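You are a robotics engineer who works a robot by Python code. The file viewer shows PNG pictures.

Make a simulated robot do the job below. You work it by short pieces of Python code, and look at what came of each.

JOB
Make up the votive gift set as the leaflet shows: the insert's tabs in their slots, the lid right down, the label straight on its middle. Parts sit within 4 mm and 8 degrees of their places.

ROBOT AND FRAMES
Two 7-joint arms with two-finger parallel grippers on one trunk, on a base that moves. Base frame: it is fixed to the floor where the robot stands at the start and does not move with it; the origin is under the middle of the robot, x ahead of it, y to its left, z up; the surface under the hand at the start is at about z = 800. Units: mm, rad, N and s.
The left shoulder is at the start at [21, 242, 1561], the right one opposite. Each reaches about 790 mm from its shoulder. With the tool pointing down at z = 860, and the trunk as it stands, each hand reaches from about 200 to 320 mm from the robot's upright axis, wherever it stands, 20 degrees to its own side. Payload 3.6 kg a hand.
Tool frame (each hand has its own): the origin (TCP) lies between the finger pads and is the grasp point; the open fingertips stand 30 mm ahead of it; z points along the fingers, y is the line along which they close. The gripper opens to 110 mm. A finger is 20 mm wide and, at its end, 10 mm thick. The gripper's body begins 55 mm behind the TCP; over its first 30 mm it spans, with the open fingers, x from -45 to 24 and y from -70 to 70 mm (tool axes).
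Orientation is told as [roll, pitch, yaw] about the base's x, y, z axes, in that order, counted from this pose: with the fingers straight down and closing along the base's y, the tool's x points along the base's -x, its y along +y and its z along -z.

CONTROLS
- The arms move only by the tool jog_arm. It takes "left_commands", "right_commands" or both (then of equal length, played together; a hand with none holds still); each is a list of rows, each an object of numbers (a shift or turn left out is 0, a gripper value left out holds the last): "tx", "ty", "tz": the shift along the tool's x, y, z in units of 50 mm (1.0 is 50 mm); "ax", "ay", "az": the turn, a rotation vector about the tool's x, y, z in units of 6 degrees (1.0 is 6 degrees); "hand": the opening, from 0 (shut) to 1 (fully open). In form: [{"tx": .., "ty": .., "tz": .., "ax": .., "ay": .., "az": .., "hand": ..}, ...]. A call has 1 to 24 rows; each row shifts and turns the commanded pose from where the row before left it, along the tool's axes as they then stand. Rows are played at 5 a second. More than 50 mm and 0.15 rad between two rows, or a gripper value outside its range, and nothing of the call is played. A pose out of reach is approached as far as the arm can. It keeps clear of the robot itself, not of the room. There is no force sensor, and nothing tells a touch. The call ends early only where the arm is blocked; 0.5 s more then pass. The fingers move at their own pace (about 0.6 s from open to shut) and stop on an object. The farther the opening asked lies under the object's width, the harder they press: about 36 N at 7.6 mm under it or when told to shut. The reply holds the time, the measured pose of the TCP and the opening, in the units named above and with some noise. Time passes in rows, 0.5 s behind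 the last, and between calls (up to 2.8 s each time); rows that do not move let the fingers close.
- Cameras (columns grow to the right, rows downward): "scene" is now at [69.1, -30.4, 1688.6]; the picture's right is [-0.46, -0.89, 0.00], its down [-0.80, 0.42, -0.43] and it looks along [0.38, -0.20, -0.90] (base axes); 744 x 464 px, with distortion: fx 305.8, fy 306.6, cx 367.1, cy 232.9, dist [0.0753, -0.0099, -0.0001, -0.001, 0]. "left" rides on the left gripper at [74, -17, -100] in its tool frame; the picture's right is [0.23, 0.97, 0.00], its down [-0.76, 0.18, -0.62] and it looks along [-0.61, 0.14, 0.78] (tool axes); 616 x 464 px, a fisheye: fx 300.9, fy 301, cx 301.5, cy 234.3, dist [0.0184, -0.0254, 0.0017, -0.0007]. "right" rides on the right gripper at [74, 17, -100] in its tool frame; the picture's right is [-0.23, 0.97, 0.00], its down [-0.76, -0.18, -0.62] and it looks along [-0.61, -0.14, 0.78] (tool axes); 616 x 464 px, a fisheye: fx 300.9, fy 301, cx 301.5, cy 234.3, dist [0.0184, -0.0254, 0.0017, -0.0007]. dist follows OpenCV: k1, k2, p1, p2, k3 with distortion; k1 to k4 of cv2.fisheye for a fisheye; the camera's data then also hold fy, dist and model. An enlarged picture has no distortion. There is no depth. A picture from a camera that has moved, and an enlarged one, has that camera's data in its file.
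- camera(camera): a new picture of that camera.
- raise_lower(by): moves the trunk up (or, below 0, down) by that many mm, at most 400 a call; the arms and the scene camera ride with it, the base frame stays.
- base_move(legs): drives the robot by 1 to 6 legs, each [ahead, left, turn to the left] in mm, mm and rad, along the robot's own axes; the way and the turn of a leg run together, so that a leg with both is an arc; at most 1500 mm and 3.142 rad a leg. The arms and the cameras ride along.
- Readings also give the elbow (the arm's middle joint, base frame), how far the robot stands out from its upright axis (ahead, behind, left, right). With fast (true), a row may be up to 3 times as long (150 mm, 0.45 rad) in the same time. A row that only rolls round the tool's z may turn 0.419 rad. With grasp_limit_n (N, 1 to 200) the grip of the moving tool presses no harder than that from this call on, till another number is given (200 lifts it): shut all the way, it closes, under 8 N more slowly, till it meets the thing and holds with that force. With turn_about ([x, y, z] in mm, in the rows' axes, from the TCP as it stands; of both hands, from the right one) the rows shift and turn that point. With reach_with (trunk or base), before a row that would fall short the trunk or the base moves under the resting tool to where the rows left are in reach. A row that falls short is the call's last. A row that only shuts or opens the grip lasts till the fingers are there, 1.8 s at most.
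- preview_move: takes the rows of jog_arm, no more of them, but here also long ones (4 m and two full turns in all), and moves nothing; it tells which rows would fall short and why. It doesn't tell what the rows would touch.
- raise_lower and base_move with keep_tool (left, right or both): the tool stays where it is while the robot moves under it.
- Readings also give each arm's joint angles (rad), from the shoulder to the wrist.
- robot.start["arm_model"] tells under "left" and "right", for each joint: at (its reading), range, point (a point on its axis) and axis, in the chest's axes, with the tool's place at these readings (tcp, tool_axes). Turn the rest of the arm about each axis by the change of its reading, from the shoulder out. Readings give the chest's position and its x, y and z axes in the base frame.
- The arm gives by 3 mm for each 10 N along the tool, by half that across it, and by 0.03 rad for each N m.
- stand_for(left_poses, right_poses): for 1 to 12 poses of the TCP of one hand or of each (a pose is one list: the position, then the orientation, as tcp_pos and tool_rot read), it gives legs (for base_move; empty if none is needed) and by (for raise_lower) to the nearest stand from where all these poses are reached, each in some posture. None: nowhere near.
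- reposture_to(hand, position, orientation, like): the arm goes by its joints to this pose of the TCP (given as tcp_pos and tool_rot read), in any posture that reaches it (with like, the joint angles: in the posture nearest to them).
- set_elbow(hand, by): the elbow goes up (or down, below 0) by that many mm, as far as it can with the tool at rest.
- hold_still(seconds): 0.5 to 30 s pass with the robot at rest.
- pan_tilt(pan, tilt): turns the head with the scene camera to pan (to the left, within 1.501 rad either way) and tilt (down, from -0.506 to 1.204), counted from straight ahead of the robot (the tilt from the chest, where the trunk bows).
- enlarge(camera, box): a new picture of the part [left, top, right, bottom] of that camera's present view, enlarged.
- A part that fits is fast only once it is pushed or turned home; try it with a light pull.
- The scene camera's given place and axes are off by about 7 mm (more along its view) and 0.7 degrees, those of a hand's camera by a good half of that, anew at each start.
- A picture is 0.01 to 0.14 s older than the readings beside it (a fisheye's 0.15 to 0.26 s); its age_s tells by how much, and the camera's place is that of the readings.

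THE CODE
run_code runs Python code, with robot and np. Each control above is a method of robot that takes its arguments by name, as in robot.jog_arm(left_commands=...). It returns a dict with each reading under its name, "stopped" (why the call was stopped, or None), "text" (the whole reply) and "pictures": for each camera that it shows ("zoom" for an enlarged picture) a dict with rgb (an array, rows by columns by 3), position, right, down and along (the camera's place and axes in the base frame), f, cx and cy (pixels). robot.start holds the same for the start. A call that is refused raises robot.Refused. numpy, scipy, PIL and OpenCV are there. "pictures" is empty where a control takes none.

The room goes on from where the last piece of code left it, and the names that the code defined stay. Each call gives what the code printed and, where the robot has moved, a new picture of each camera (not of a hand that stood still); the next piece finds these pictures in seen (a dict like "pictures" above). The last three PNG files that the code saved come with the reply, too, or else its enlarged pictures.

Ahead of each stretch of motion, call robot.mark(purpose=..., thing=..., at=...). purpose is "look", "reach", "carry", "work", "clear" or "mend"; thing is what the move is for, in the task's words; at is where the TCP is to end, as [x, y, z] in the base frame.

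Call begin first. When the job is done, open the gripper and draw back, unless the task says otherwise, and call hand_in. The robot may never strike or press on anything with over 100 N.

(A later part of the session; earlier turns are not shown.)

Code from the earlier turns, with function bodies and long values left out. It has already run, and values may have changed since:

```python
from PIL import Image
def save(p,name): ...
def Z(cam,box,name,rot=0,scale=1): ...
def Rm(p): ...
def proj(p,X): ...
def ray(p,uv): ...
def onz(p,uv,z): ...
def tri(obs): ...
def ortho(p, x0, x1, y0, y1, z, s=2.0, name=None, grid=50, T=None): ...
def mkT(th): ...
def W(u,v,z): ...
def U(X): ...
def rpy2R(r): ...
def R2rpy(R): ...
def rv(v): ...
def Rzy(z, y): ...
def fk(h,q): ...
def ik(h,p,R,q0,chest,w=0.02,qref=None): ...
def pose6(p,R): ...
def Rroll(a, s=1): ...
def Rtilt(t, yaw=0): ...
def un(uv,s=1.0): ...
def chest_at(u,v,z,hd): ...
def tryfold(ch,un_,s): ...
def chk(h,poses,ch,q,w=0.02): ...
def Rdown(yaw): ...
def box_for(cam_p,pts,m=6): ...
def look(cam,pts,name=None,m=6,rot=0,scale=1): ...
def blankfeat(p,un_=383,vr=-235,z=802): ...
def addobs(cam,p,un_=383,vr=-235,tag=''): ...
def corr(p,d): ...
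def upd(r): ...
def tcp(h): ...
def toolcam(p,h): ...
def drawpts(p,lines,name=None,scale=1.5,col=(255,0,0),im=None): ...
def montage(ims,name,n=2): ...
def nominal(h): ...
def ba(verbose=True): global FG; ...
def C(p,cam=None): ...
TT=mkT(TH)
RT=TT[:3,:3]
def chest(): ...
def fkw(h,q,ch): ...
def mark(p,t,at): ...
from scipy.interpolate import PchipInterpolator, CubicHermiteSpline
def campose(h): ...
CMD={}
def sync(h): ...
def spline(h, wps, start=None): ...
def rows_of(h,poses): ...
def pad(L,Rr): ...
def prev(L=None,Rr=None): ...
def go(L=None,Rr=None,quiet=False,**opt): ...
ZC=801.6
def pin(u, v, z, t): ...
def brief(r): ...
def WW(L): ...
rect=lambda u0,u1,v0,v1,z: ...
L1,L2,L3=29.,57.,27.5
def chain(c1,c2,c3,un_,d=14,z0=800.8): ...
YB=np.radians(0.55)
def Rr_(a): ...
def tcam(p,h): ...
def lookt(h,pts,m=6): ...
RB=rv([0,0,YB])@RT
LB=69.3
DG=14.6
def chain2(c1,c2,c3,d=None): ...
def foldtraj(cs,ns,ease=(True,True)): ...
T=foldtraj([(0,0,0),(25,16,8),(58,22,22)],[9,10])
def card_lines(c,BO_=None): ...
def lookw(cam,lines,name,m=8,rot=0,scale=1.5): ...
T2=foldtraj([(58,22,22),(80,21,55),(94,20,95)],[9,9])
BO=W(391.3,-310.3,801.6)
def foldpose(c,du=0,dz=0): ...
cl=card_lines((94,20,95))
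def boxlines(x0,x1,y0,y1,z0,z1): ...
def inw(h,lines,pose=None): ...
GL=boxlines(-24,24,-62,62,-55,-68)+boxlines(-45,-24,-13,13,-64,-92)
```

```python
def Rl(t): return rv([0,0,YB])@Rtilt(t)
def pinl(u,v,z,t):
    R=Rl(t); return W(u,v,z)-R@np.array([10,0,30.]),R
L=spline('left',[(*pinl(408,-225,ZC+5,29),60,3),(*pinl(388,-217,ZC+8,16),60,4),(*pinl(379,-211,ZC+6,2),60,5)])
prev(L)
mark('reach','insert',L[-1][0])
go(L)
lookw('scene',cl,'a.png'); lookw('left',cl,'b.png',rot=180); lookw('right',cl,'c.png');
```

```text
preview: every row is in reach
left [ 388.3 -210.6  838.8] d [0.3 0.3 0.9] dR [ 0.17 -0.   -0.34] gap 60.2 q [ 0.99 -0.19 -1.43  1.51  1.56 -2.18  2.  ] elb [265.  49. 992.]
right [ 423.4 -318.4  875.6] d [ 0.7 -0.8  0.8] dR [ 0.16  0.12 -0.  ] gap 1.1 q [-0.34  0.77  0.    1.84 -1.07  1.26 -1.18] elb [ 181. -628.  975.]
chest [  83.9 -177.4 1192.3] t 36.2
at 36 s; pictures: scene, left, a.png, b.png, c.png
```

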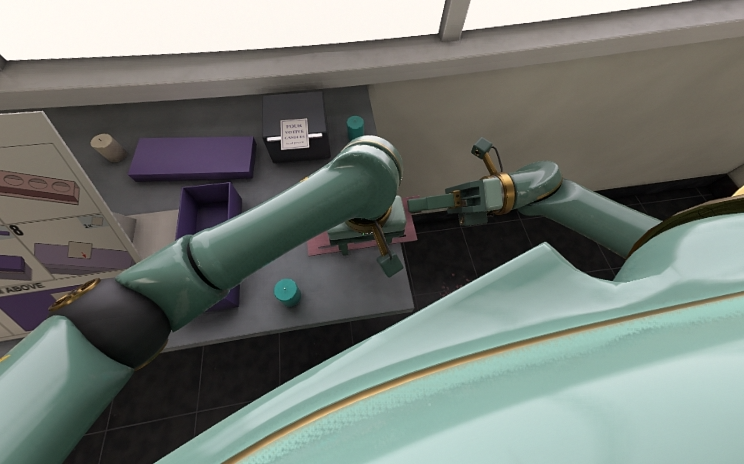

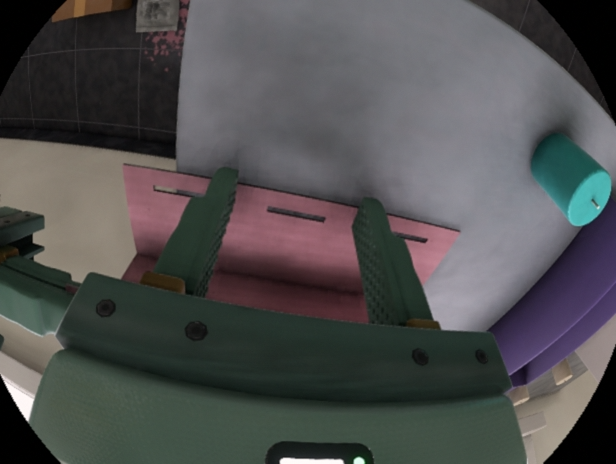

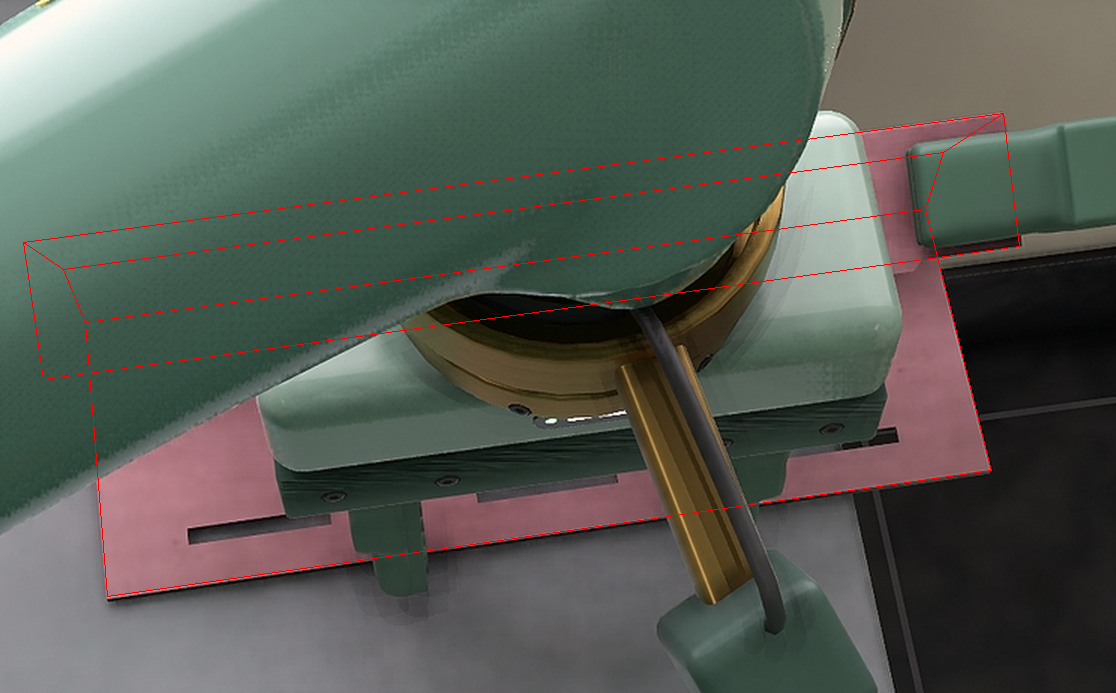

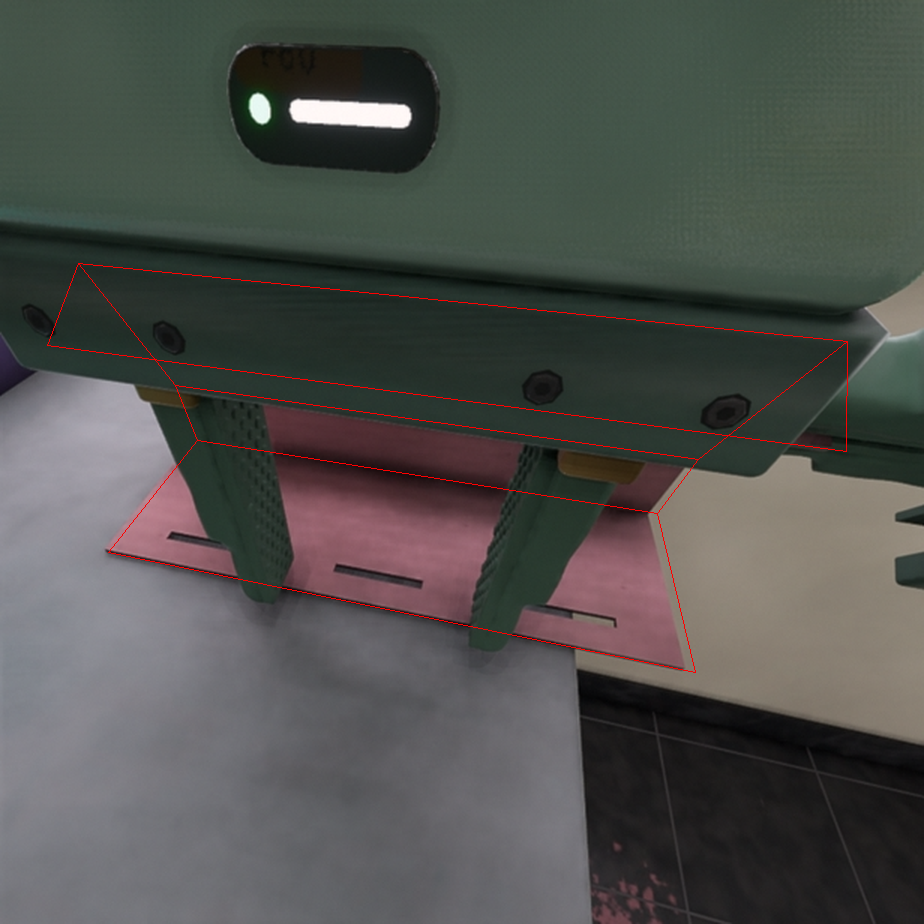

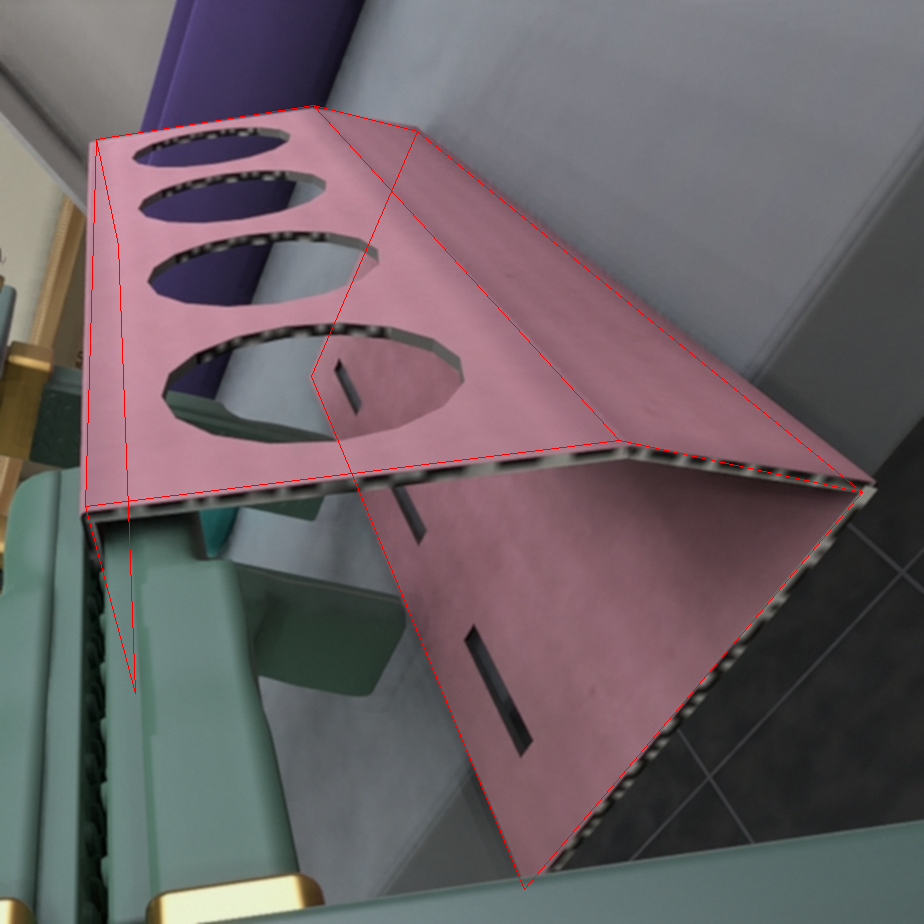

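```python
p,R=campose('left'); print(U(p))
pl=look('left',[(380,-100,800),(380,-320,800),(465,-100,800),(465,-320,800)])
I=ortho(C(pl),370,470,-325,-95,ZC,5,None,grid=10,T=TT); I.save('a.png')
p=W(388.3,-211,ZC+30-3.5)
L=spline('left',[(p+[0,0,4],Rl(0),60,2),(p,Rl(-0.5),60,3)])
mark('work','insert',p)
go(L)
p,R=campose('left'); print(U(p))
pl=look('left',[(380,-100,800),(380,-320,800),(465,-100,800),(465,-320,800)])
I=ortho(C(pl),370,470,-325,-95,ZC,5,None,grid=10,T=TT); I.save('b.png')
pr=look('right',[(385,-230,800),(385,-320,800),(420,-230,830),(420,-320,800)],'c.png',scale=1.5)
```

```text
[ 388.445 -210.833  837.354]
left [ 387.4 -210.2  832.7] d [-0.9  0.8  4.6] dR [ 0.06 -0.27 -0.29] gap 60.1 q [ 0.98 -0.2  -1.42  1.47  1.58 -2.17  1.96] elb [265.  49. 993.]
right [ 423.2 -318.3  875.6] d [ 0.4 -0.7  0.8] dR [0.16 0.07 0.11] gap 1.1 q [-0.34  0.77  0.    1.84 -1.07  1.26 -1.18] elb [ 184. -625.  977.]
chest [  83.4 -177.2 1192.4] t 37.3
[ 388.866 -210.792  832.09 ]
at 37 s; pictures: scene, left, a.png, b.png, c.png
```

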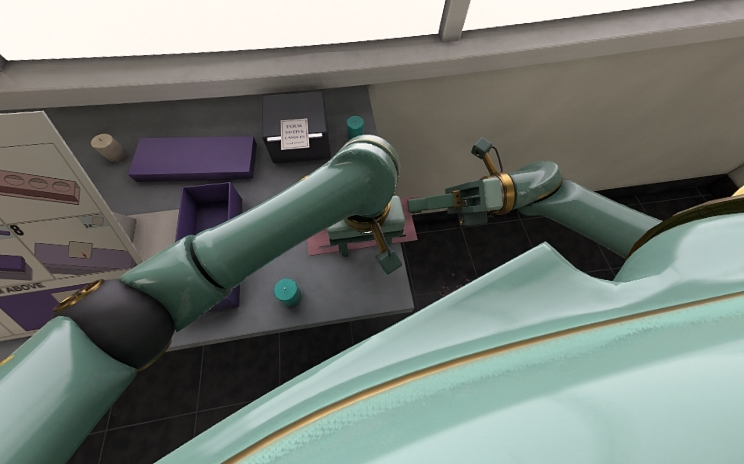

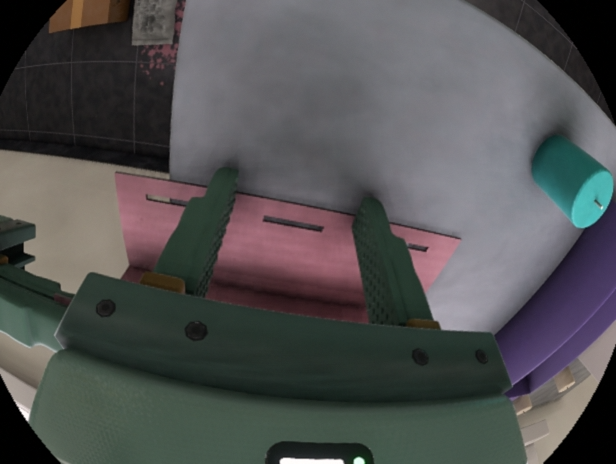

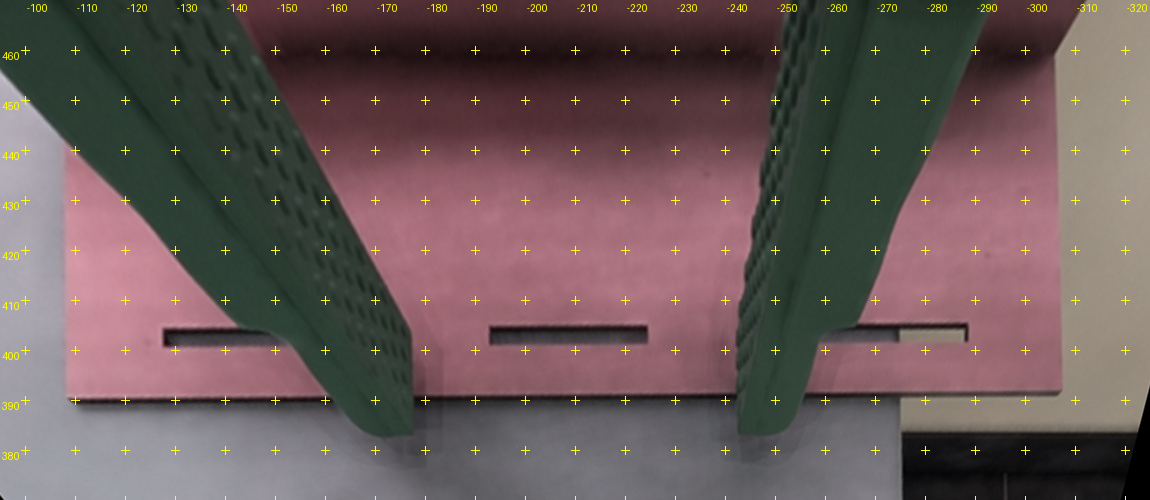

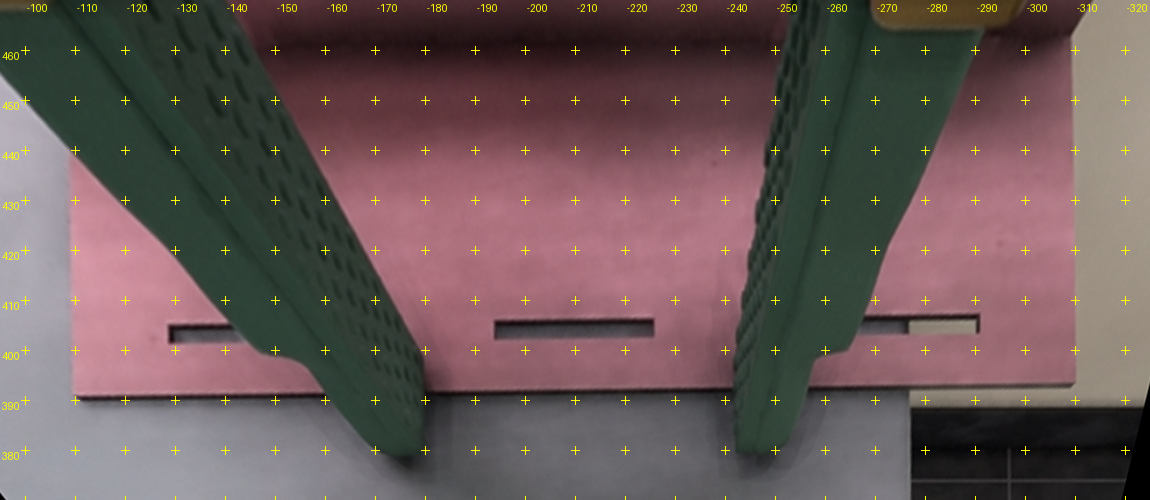

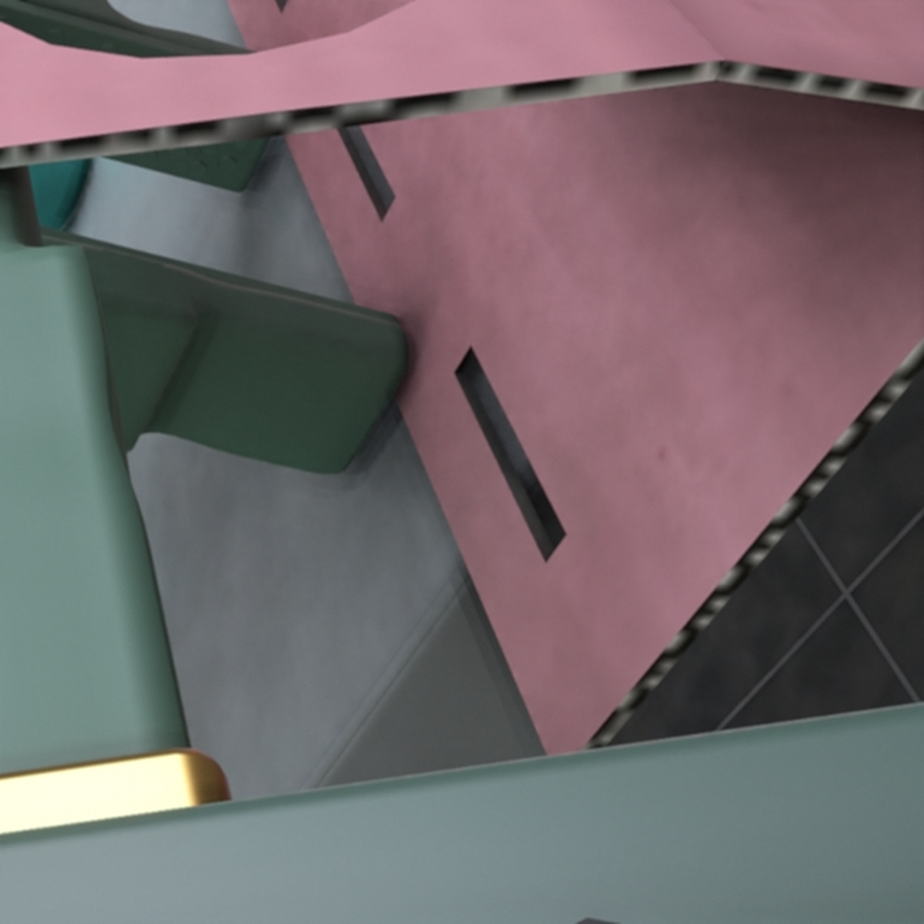

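```python
BO=W(392.2,-309.3,801.6)
def foldpose(c,du=0,dz=0):
    p=chain2(*c)[-1]; a=np.radians(sum(c)); p=p+0.85*np.array([np.sin(a),-np.cos(a)])
    return BO+RB@np.array([p[0]+du,-8.4,p[1]+dz]),Rr_(sum(c)),None
cs=[(94,20,95),(90,36,98),(86,52,101),(86,70,102),(88,84,97)]
T=foldtraj(cs,[5,4,4,6])
for p,R,_ in T:
    tip=p-R[:,0]*(29.5-DG); print(U(p).round(1),U(tip).round(1))
prev(None,T)
```

```text
[ 422.7 -317.4  875.7] [ 409.8 -317.5  868.2]
[ 421.5 -317.4  874.2] [ 408.9 -317.5  866.2]
[ 419.9 -317.4  872.1] [ 407.9 -317.5  863.2]
[ 418.3 -317.4  869.6] [ 407.  -317.6  859.9]
[ 417.  -317.5  867.2] [ 406.3 -317.6  856.8]
[ 416.1 -317.5  865. ] [ 406.  -317.6  854. ]
[ 415.4 -317.5  862.7] [ 406.  -317.6  851.1]
[ 414.5 -317.5  860. ] [ 405.9 -317.6  847.8]
[ 413.  -317.5  856.6] [ 405.3 -317.6  843.8]
[ 411.1 -317.5  852.4] [ 404.6 -317.6  839. ]
[ 409.5 -317.5  847.8] [ 404.3 -317.6  833.8]
[ 408.4 -317.5  843.3] [ 404.3 -317.6  829. ]
[ 407.7 -317.6  839.6] [ 404.6 -317.6  825. ]
[ 407.1 -317.6  836.3] [ 404.7 -317.6  821.6]
[ 406.4 -317.6  832.9] [ 404.7 -317.6  818. ]
[ 405.8 -317.6  829.5] [ 404.7 -317.6  814.6]
[ 405.4 -317.6  826.7] [ 404.7 -317.6  811.8]
[ 405.1 -317.6  824.7] [ 404.8 -317.6  809.8]
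[ 405.  -317.6  823.9] [ 404.8 -317.6  809. ]
preview: every row is in reach
at 37 s; pictures: scene
```

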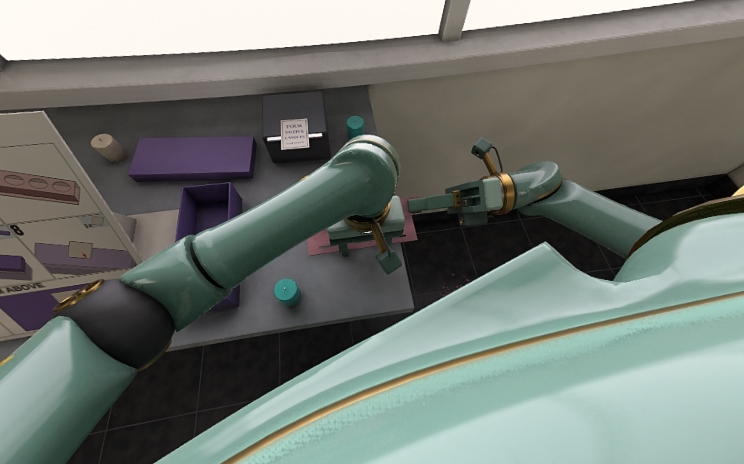

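```python
mark('work','insert',T[-1][0])
go(None,T)
cl=card_lines((88,84,97))
lookw('left',cl,'b.png',rot=180,scale=2); lookw('right',cl,'c.png');
```

```text
left [ 387.4 -210.6  832.7] d [-0.9  0.4  4.6] dR [ 0.06 -0.27 -0.23] gap 60.2 q [ 0.98 -0.2  -1.42  1.47  1.58 -2.17  1.97] elb [265.  49. 993.]
right [ 403.9 -317.6  824.2] d [-1.1  0.   0.3] dR [0.07 0.36 0.32] gap 1.1 q [-0.32  0.62  0.01  1.7  -1.24  1.42 -2.34] elb [ 162. -598.  949.]
chest [  83.4 -177.3 1192.3] t 41.4
at 41 s; pictures: scene, right, b.png, c.png
```

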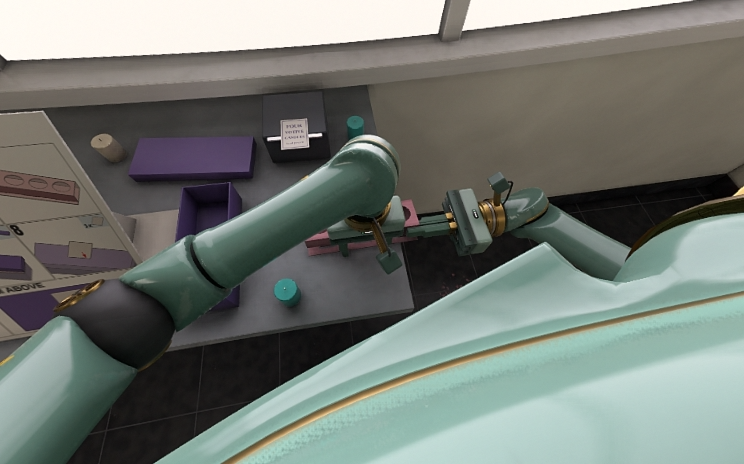

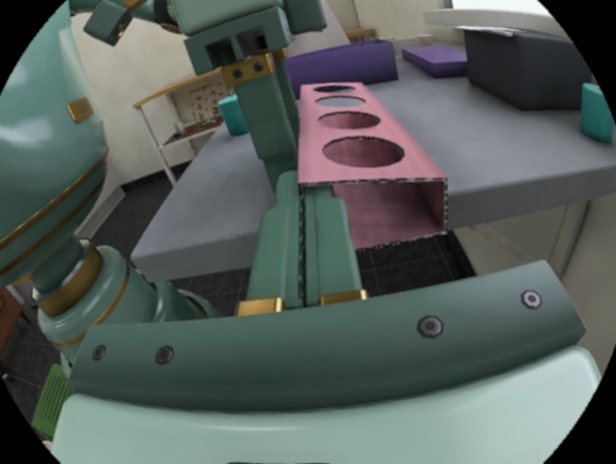

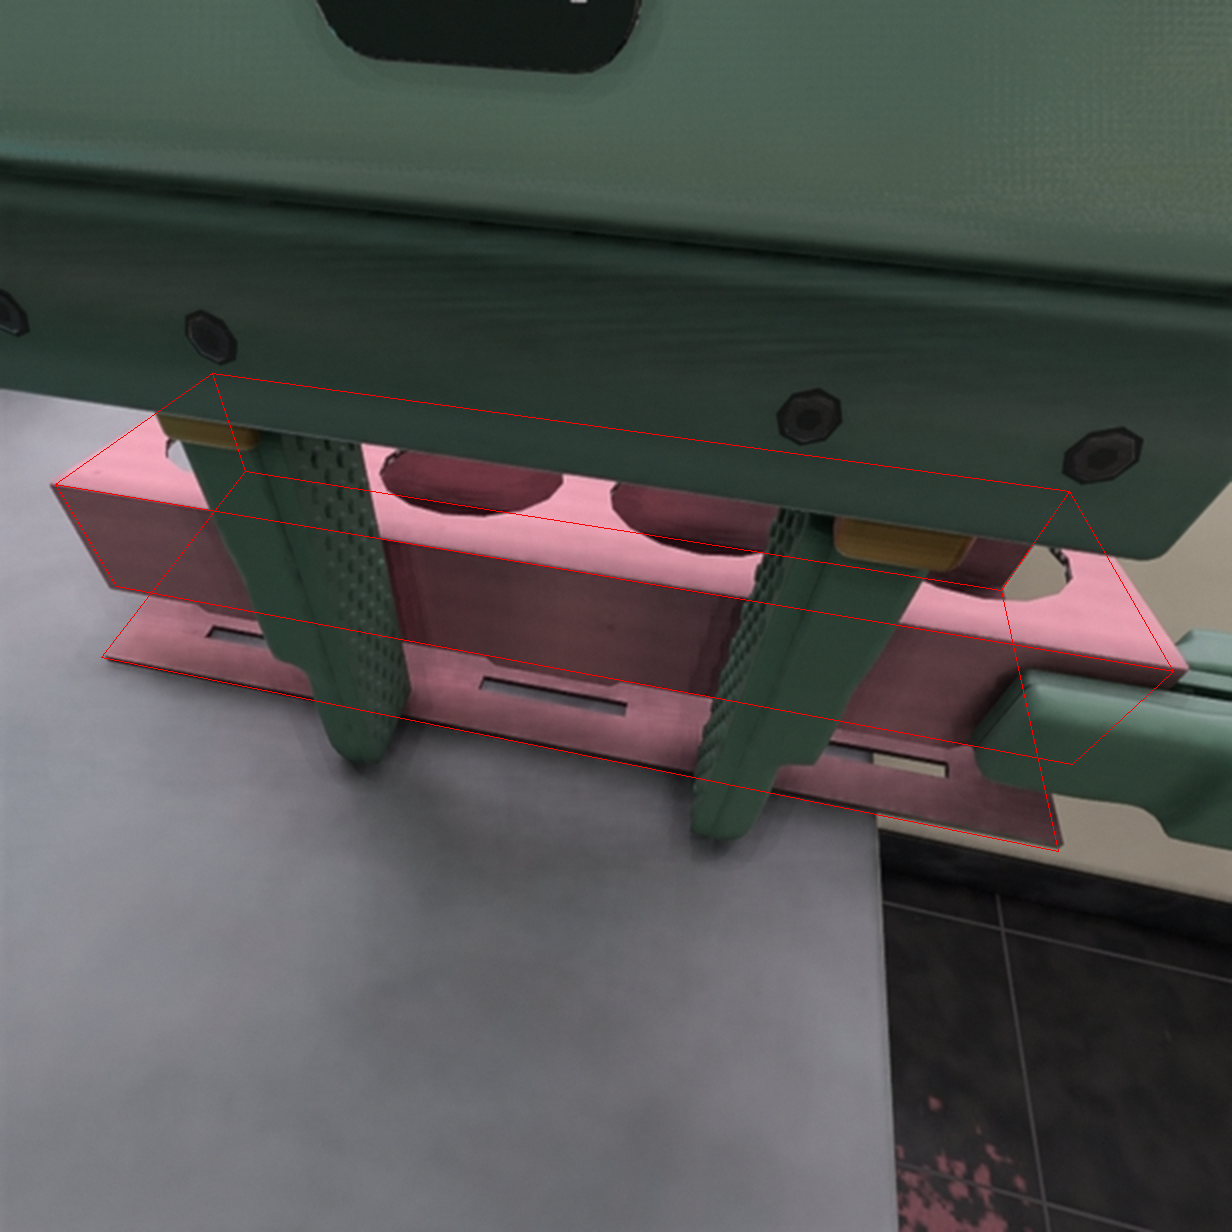

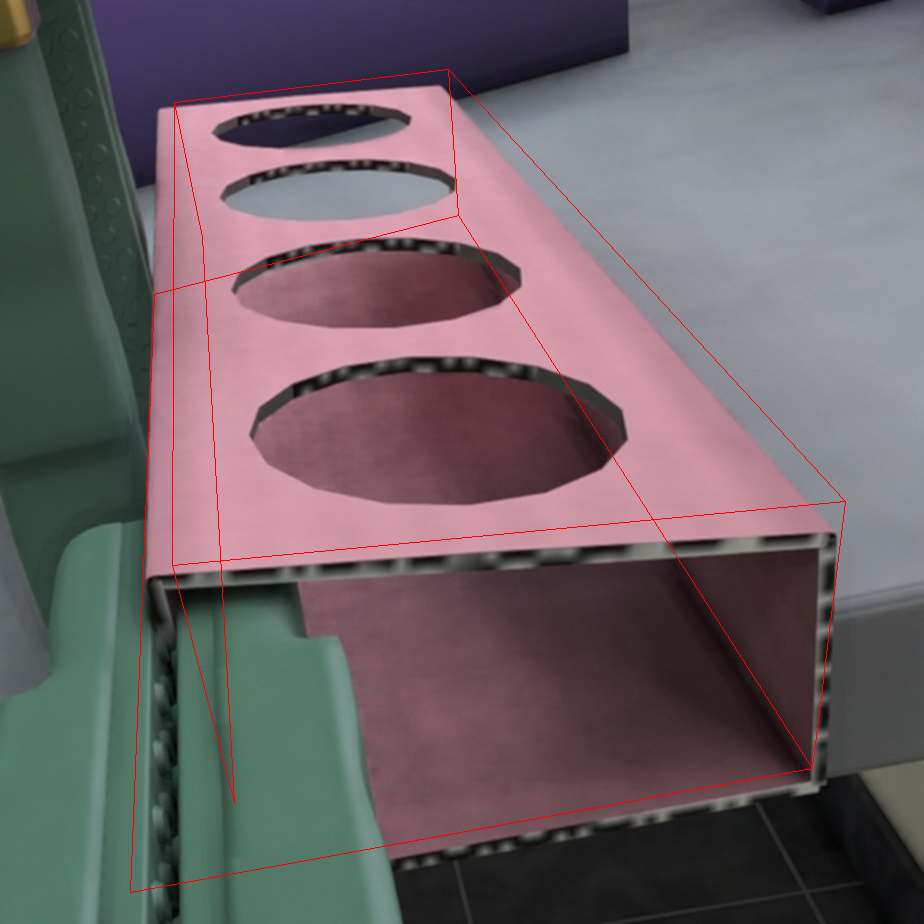

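```python
p0,R0_=CMD['right']
Rr=spline('right',[(p0+W(-0.3,0,-5.5),Rr_(270),None,4)])
mark('work','insert',Rr[-1][0])
go(None,Rr)
def tabs(name):
    ims=[]
    for v in(-143,-209,-274):
        p=look('left',[(396,v-22,801),(396,v+22,801),(410,v-22,812),(410,v+22,812)],m=3); ims.append(Image.fromarray(p['rgb']).rotate(180))
    p=look('left',[(390,-105,800),(390,-125,800),(405,-105,835),(405,-125,835)],m=5); ims.append(Image.fromarray(p['rgb']).rotate(180))
    montage(ims,name)
tabs('a.png')
```

```text
left [ 387.4 -210.6  832.7] d [-0.9  0.4  4.6] dR [ 0.06 -0.27 -0.23] gap 60.2 q [ 0.98 -0.2  -1.42  1.47  1.58 -2.17  1.96] elb [265.  49. 993.]
right [ 405.  -317.6  818.5] d [ 0.3 -0.   0.1] dR [0.03 0.04 0.21] gap 1.1 q [-0.31  0.61 -0.    1.67 -1.25  1.43 -2.38] elb [ 164. -594.  946.]
chest [  83.5 -177.1 1192.3] t 42.4
at 42 s; pictures: scene, right, a.png
```

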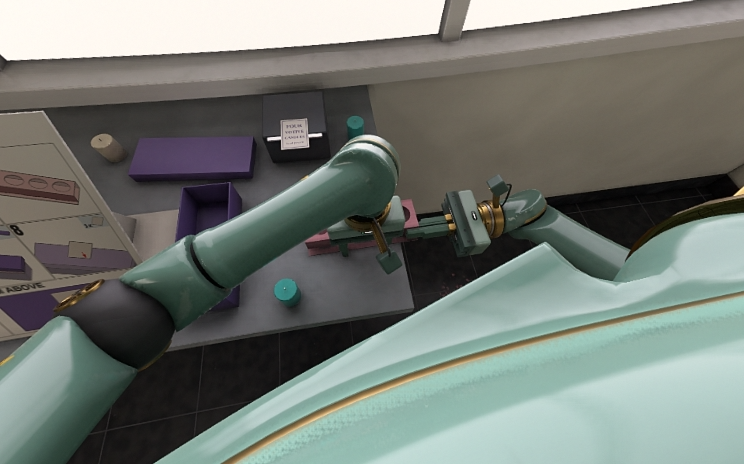

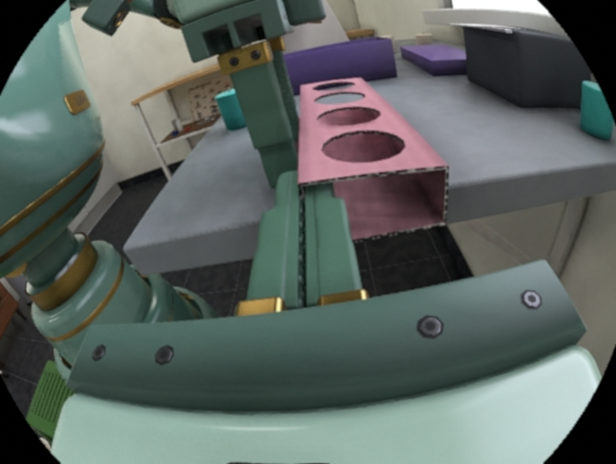

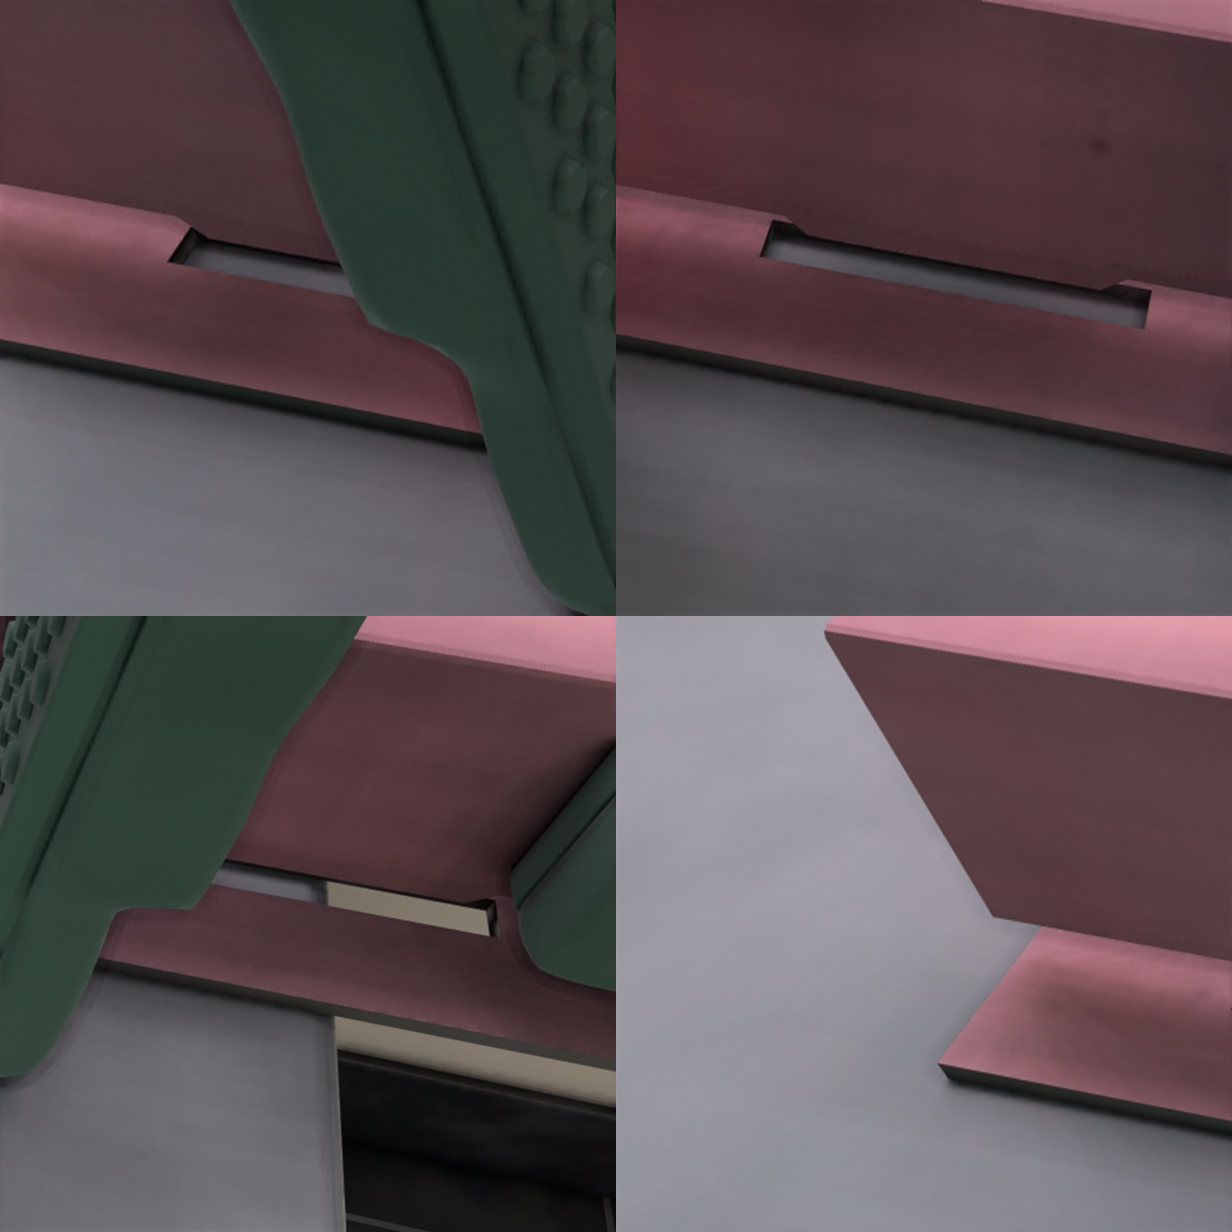

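```python
p=C(look('left',[(390,-105,800),(390,-125,800),(405,-105,835),(405,-125,835)],m=5))
f=lambda x,y:(615-(x-616),615-(y-616))
a=onz(p,f(939,1065),ZC); b=onz(p,f(1040,927),ZC); d=(b-a)/np.linalg.norm(b-a); n=np.cross([0,0,1],d)
for nm,uv in(('bottom',f(993,917)),('top',f(824,632))):
    v=ray(p,uv); X=p['position']+v*((a-p['position'])@n)/(v@n); print(nm,(X-a)@d,X[2]-ZC)
print(U(d))
```

```text
bottom 11.383429026830845 4.589660997880969
top 12.290558908819458 31.92811519025031
[0.999 0.042 0.   ]
at 42 s; pictures: 164_zoom.png
```

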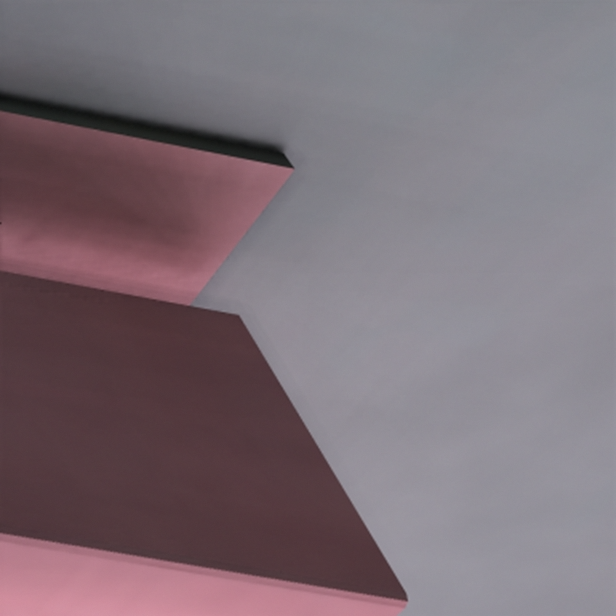

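```python
p0,R0_=CMD['right']
Rr=spline('right',[(p0+W(0,0,-6.0),R0_,None,6)])
mark('work','insert',Rr[-1][0])
go(None,Rr)
tabs('a.png')
lookw('right',card_lines((90,90,90)),'c.png');
```

```text
left [ 387.3 -210.6  832.7] d [-1.   0.4  4.6] dR [ 0.17 -0.38 -0.23] gap 60.2 q [ 0.98 -0.2  -1.42  1.47  1.58 -2.17  1.96] elb [265.  49. 993.]
right [ 405.2 -317.7  815.7] d [ 0.5 -0.2  3.3] dR [ 0.16 -0.02  0.1 ] gap 1.1 q [-0.3   0.61 -0.01  1.66 -1.25  1.44 -2.39] elb [ 164. -594.  944.]
chest [  83.1 -177.5 1192.4] t 43.7
at 44 s; pictures: scene, right, a.png, c.png
```

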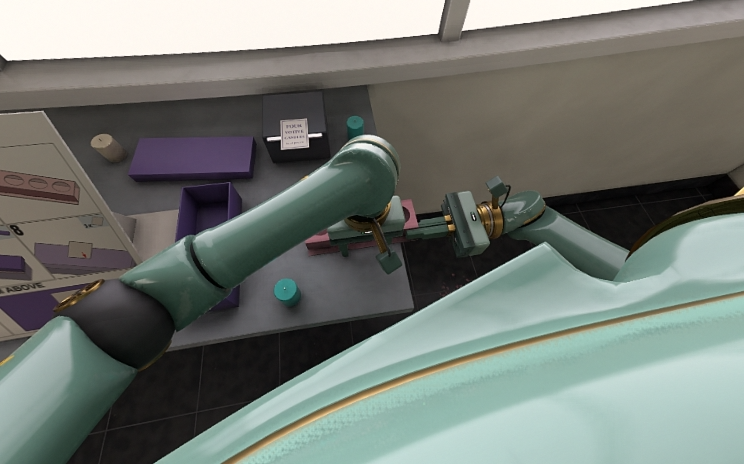

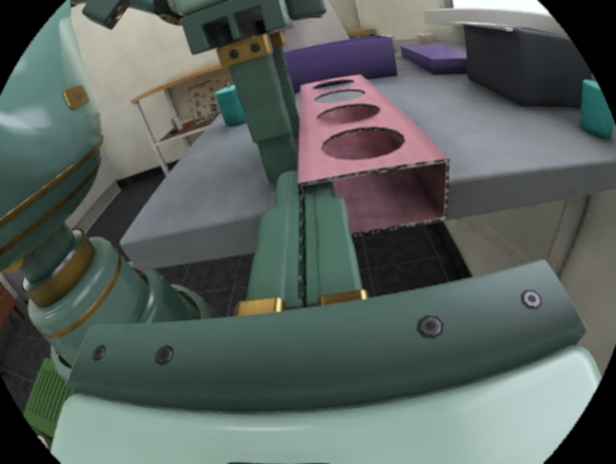

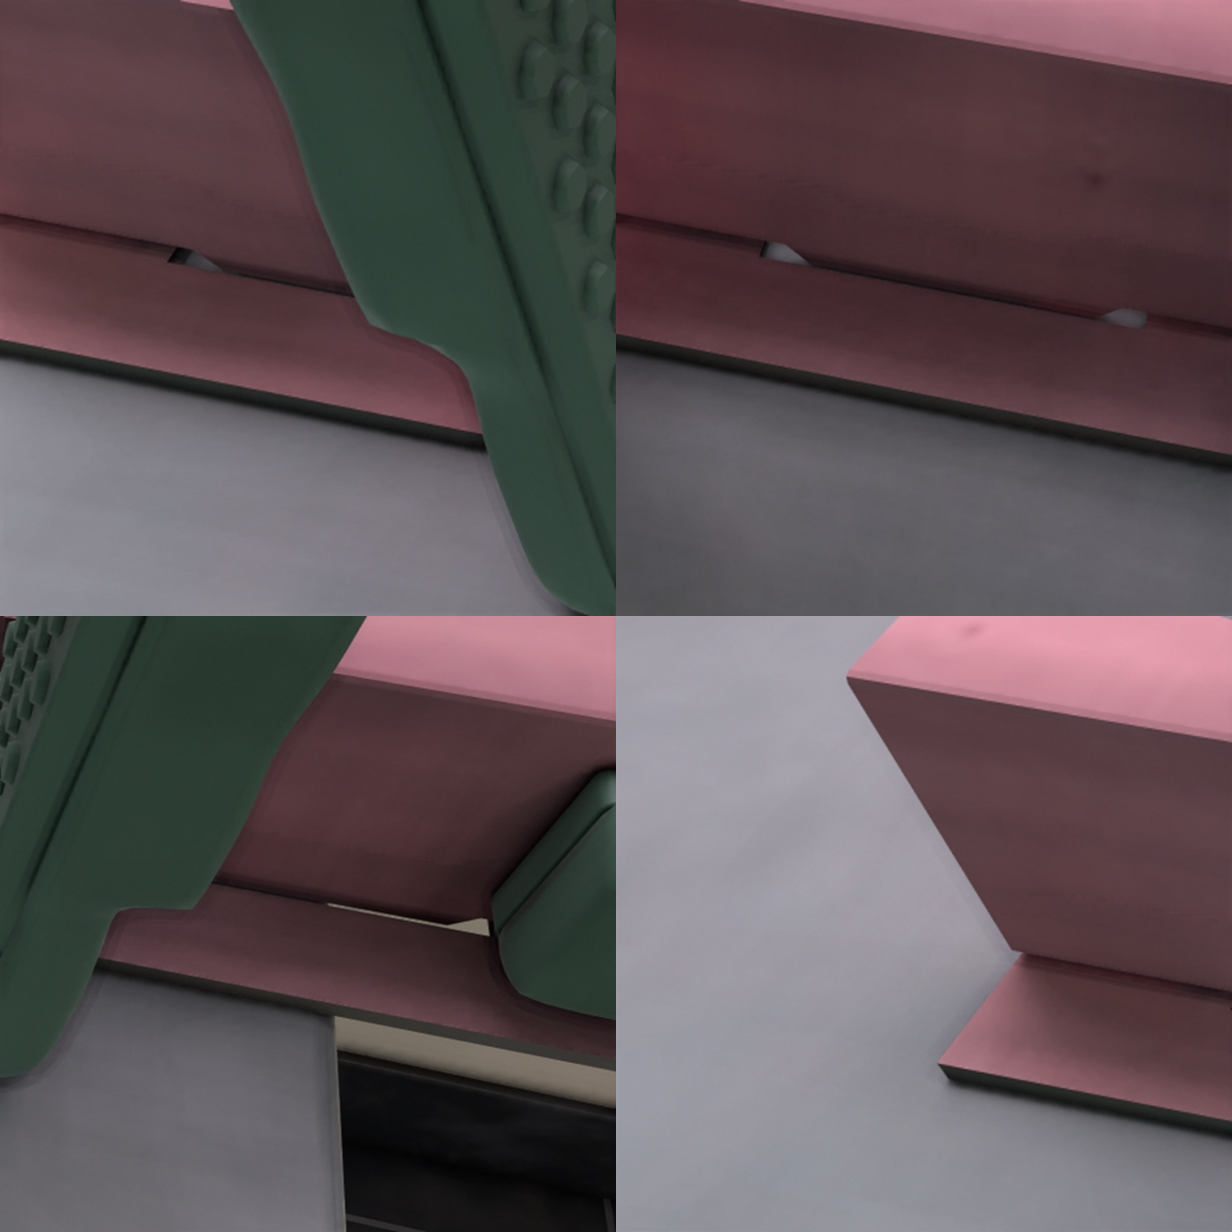

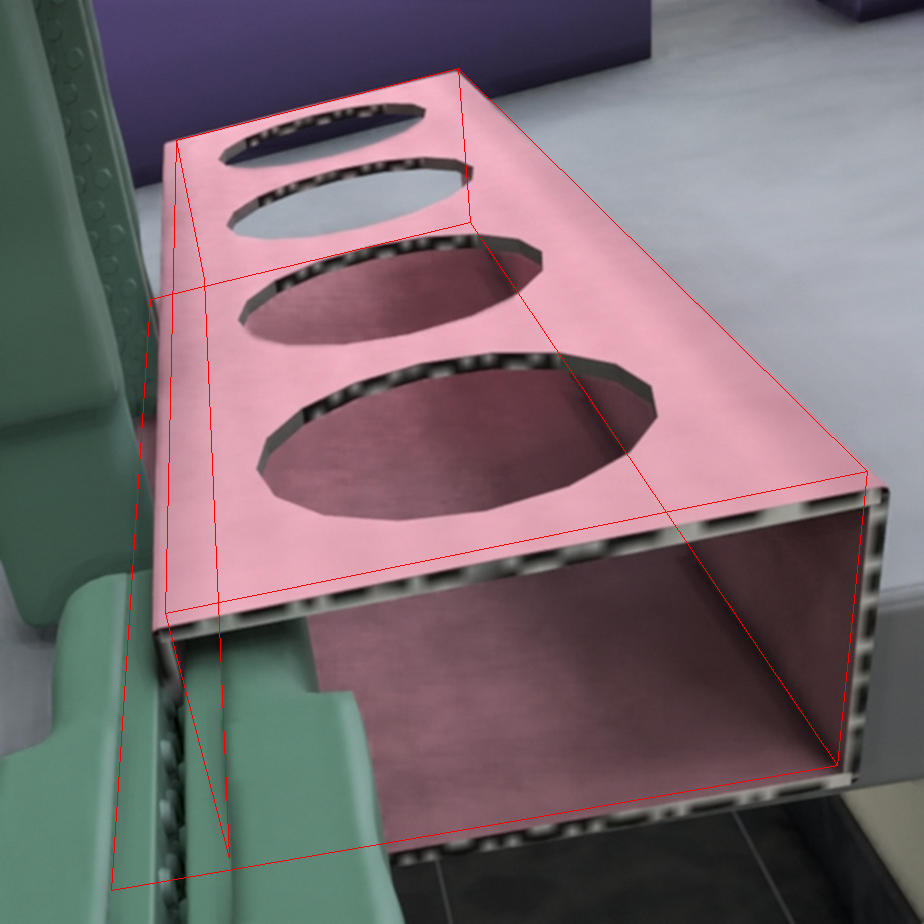

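```python
p0,R0_=CMD['right']
Rr=spline('right',[(p0+W(0,0,4.6),R0_,None,5)])
mark('work','insert',Rr[-1][0])
go(None,Rr)
tabs('a.png')
```

```text
left [ 387.3 -210.6  832.7] d [-1.   0.4  4.6] dR [ 0.06 -0.27 -0.23] gap 60.1 q [ 0.98 -0.2  -1.42  1.47  1.58 -2.17  1.97] elb [265.  49. 993.]
right [ 405.6 -318.   817.8] d [ 0.8 -0.5  0.8] dR [0.06 0.09 0.26] gap 1.1 q [-0.31  0.61 -0.    1.67 -1.25  1.43 -2.38] elb [ 164. -592.  946.]
chest [  83.5 -177.2 1192.3] t 45.0
at 45 s; pictures: scene, right, a.png
```

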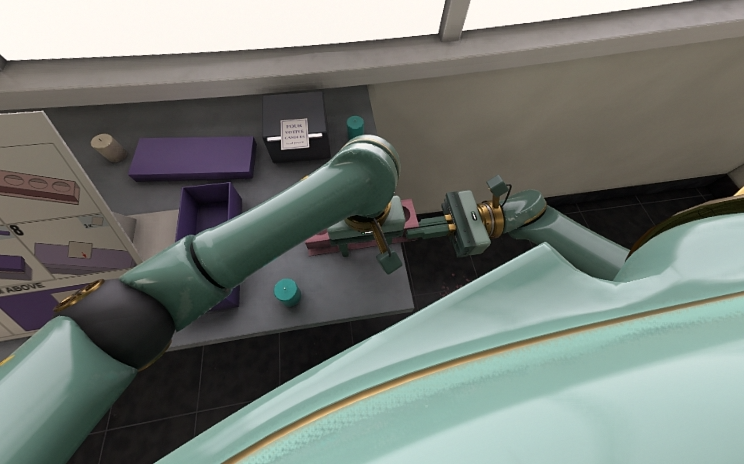

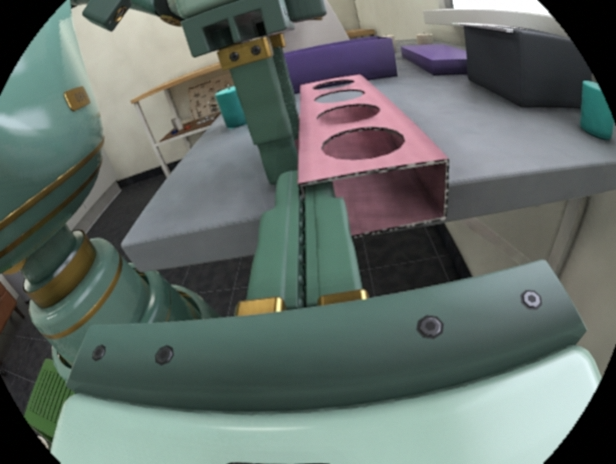

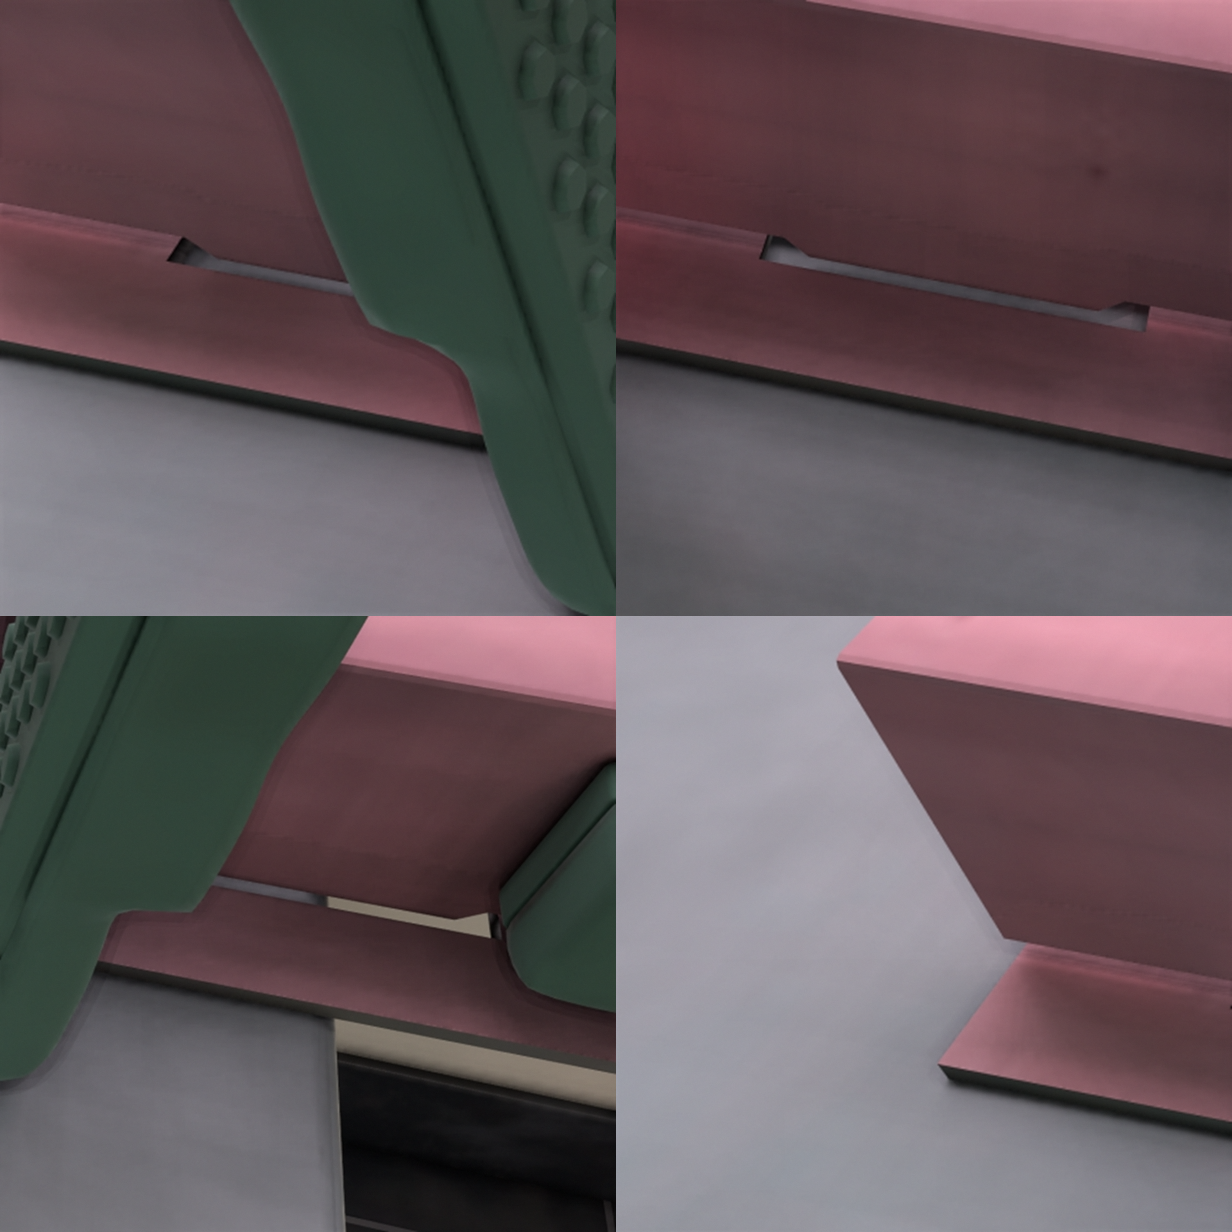

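```python
p0,R0_=CMD['right']; print(U(p0))
pz=lambda z,du=0:W(U(p0)[0]+du,U(p0)[1],z)
Rr=spline('right',[(pz(821,-0.2),R0_,None,3),(pz(811.8,-0.4),R0_,None,7)])
Rr+= [Rr[-1]]*2
mark('work','insert',Rr[-1][0])
go(None,Rr)
tabs('a.png')
Rr=spline('right',[(pz(814.2,-0.4),R0_,None,2)]); Rr+=[(Rr[-1][0],R0_,12)]*2
go(None,Rr)
tabs('b.png')
lookw('right',card_lines((90,90,90)),'c.png');
```

```text
[ 404.742 -317.577  817.032]
left [ 387.2 -210.7  832.7] d [-1.1  0.3  4.6] dR [ 0.17 -0.38 -0.23] gap 60.2 q [ 0.98 -0.2  -1.42  1.47  1.58 -2.17  1.97] elb [265.  49. 993.]
right [ 404.  -317.9  816.1] d [-0.3 -0.4  4.3] dR [ 0.16 -0.04  0.33] gap 1.1 q [-0.3   0.61 -0.01  1.65 -1.25  1.44 -2.4 ] elb [ 165. -596.  947.]
chest [  83.6 -178.3 1192.2] t 47.5
left [ 387.2 -210.6  832.7] d [-1.1  0.4  4.6] dR [ 0.06 -0.27 -0.23] gap 60.1 q [ 0.98 -0.2  -1.42  1.47  1.58 -2.17  1.97] elb [265.  49. 993.]
right [ 404.1 -317.   815. ] d [-0.2  0.6  0.8] dR [-0.01  0.01 -0.07] gap 11.7 q [-0.31  0.61 -0.01  1.66 -1.25  1.43 -2.39] elb [ 161. -594.  945.]
chest [  84.2 -178.3 1192.9] t 48.6
at 49 s; pictures: scene, right, a.png, b.png, c.png
```

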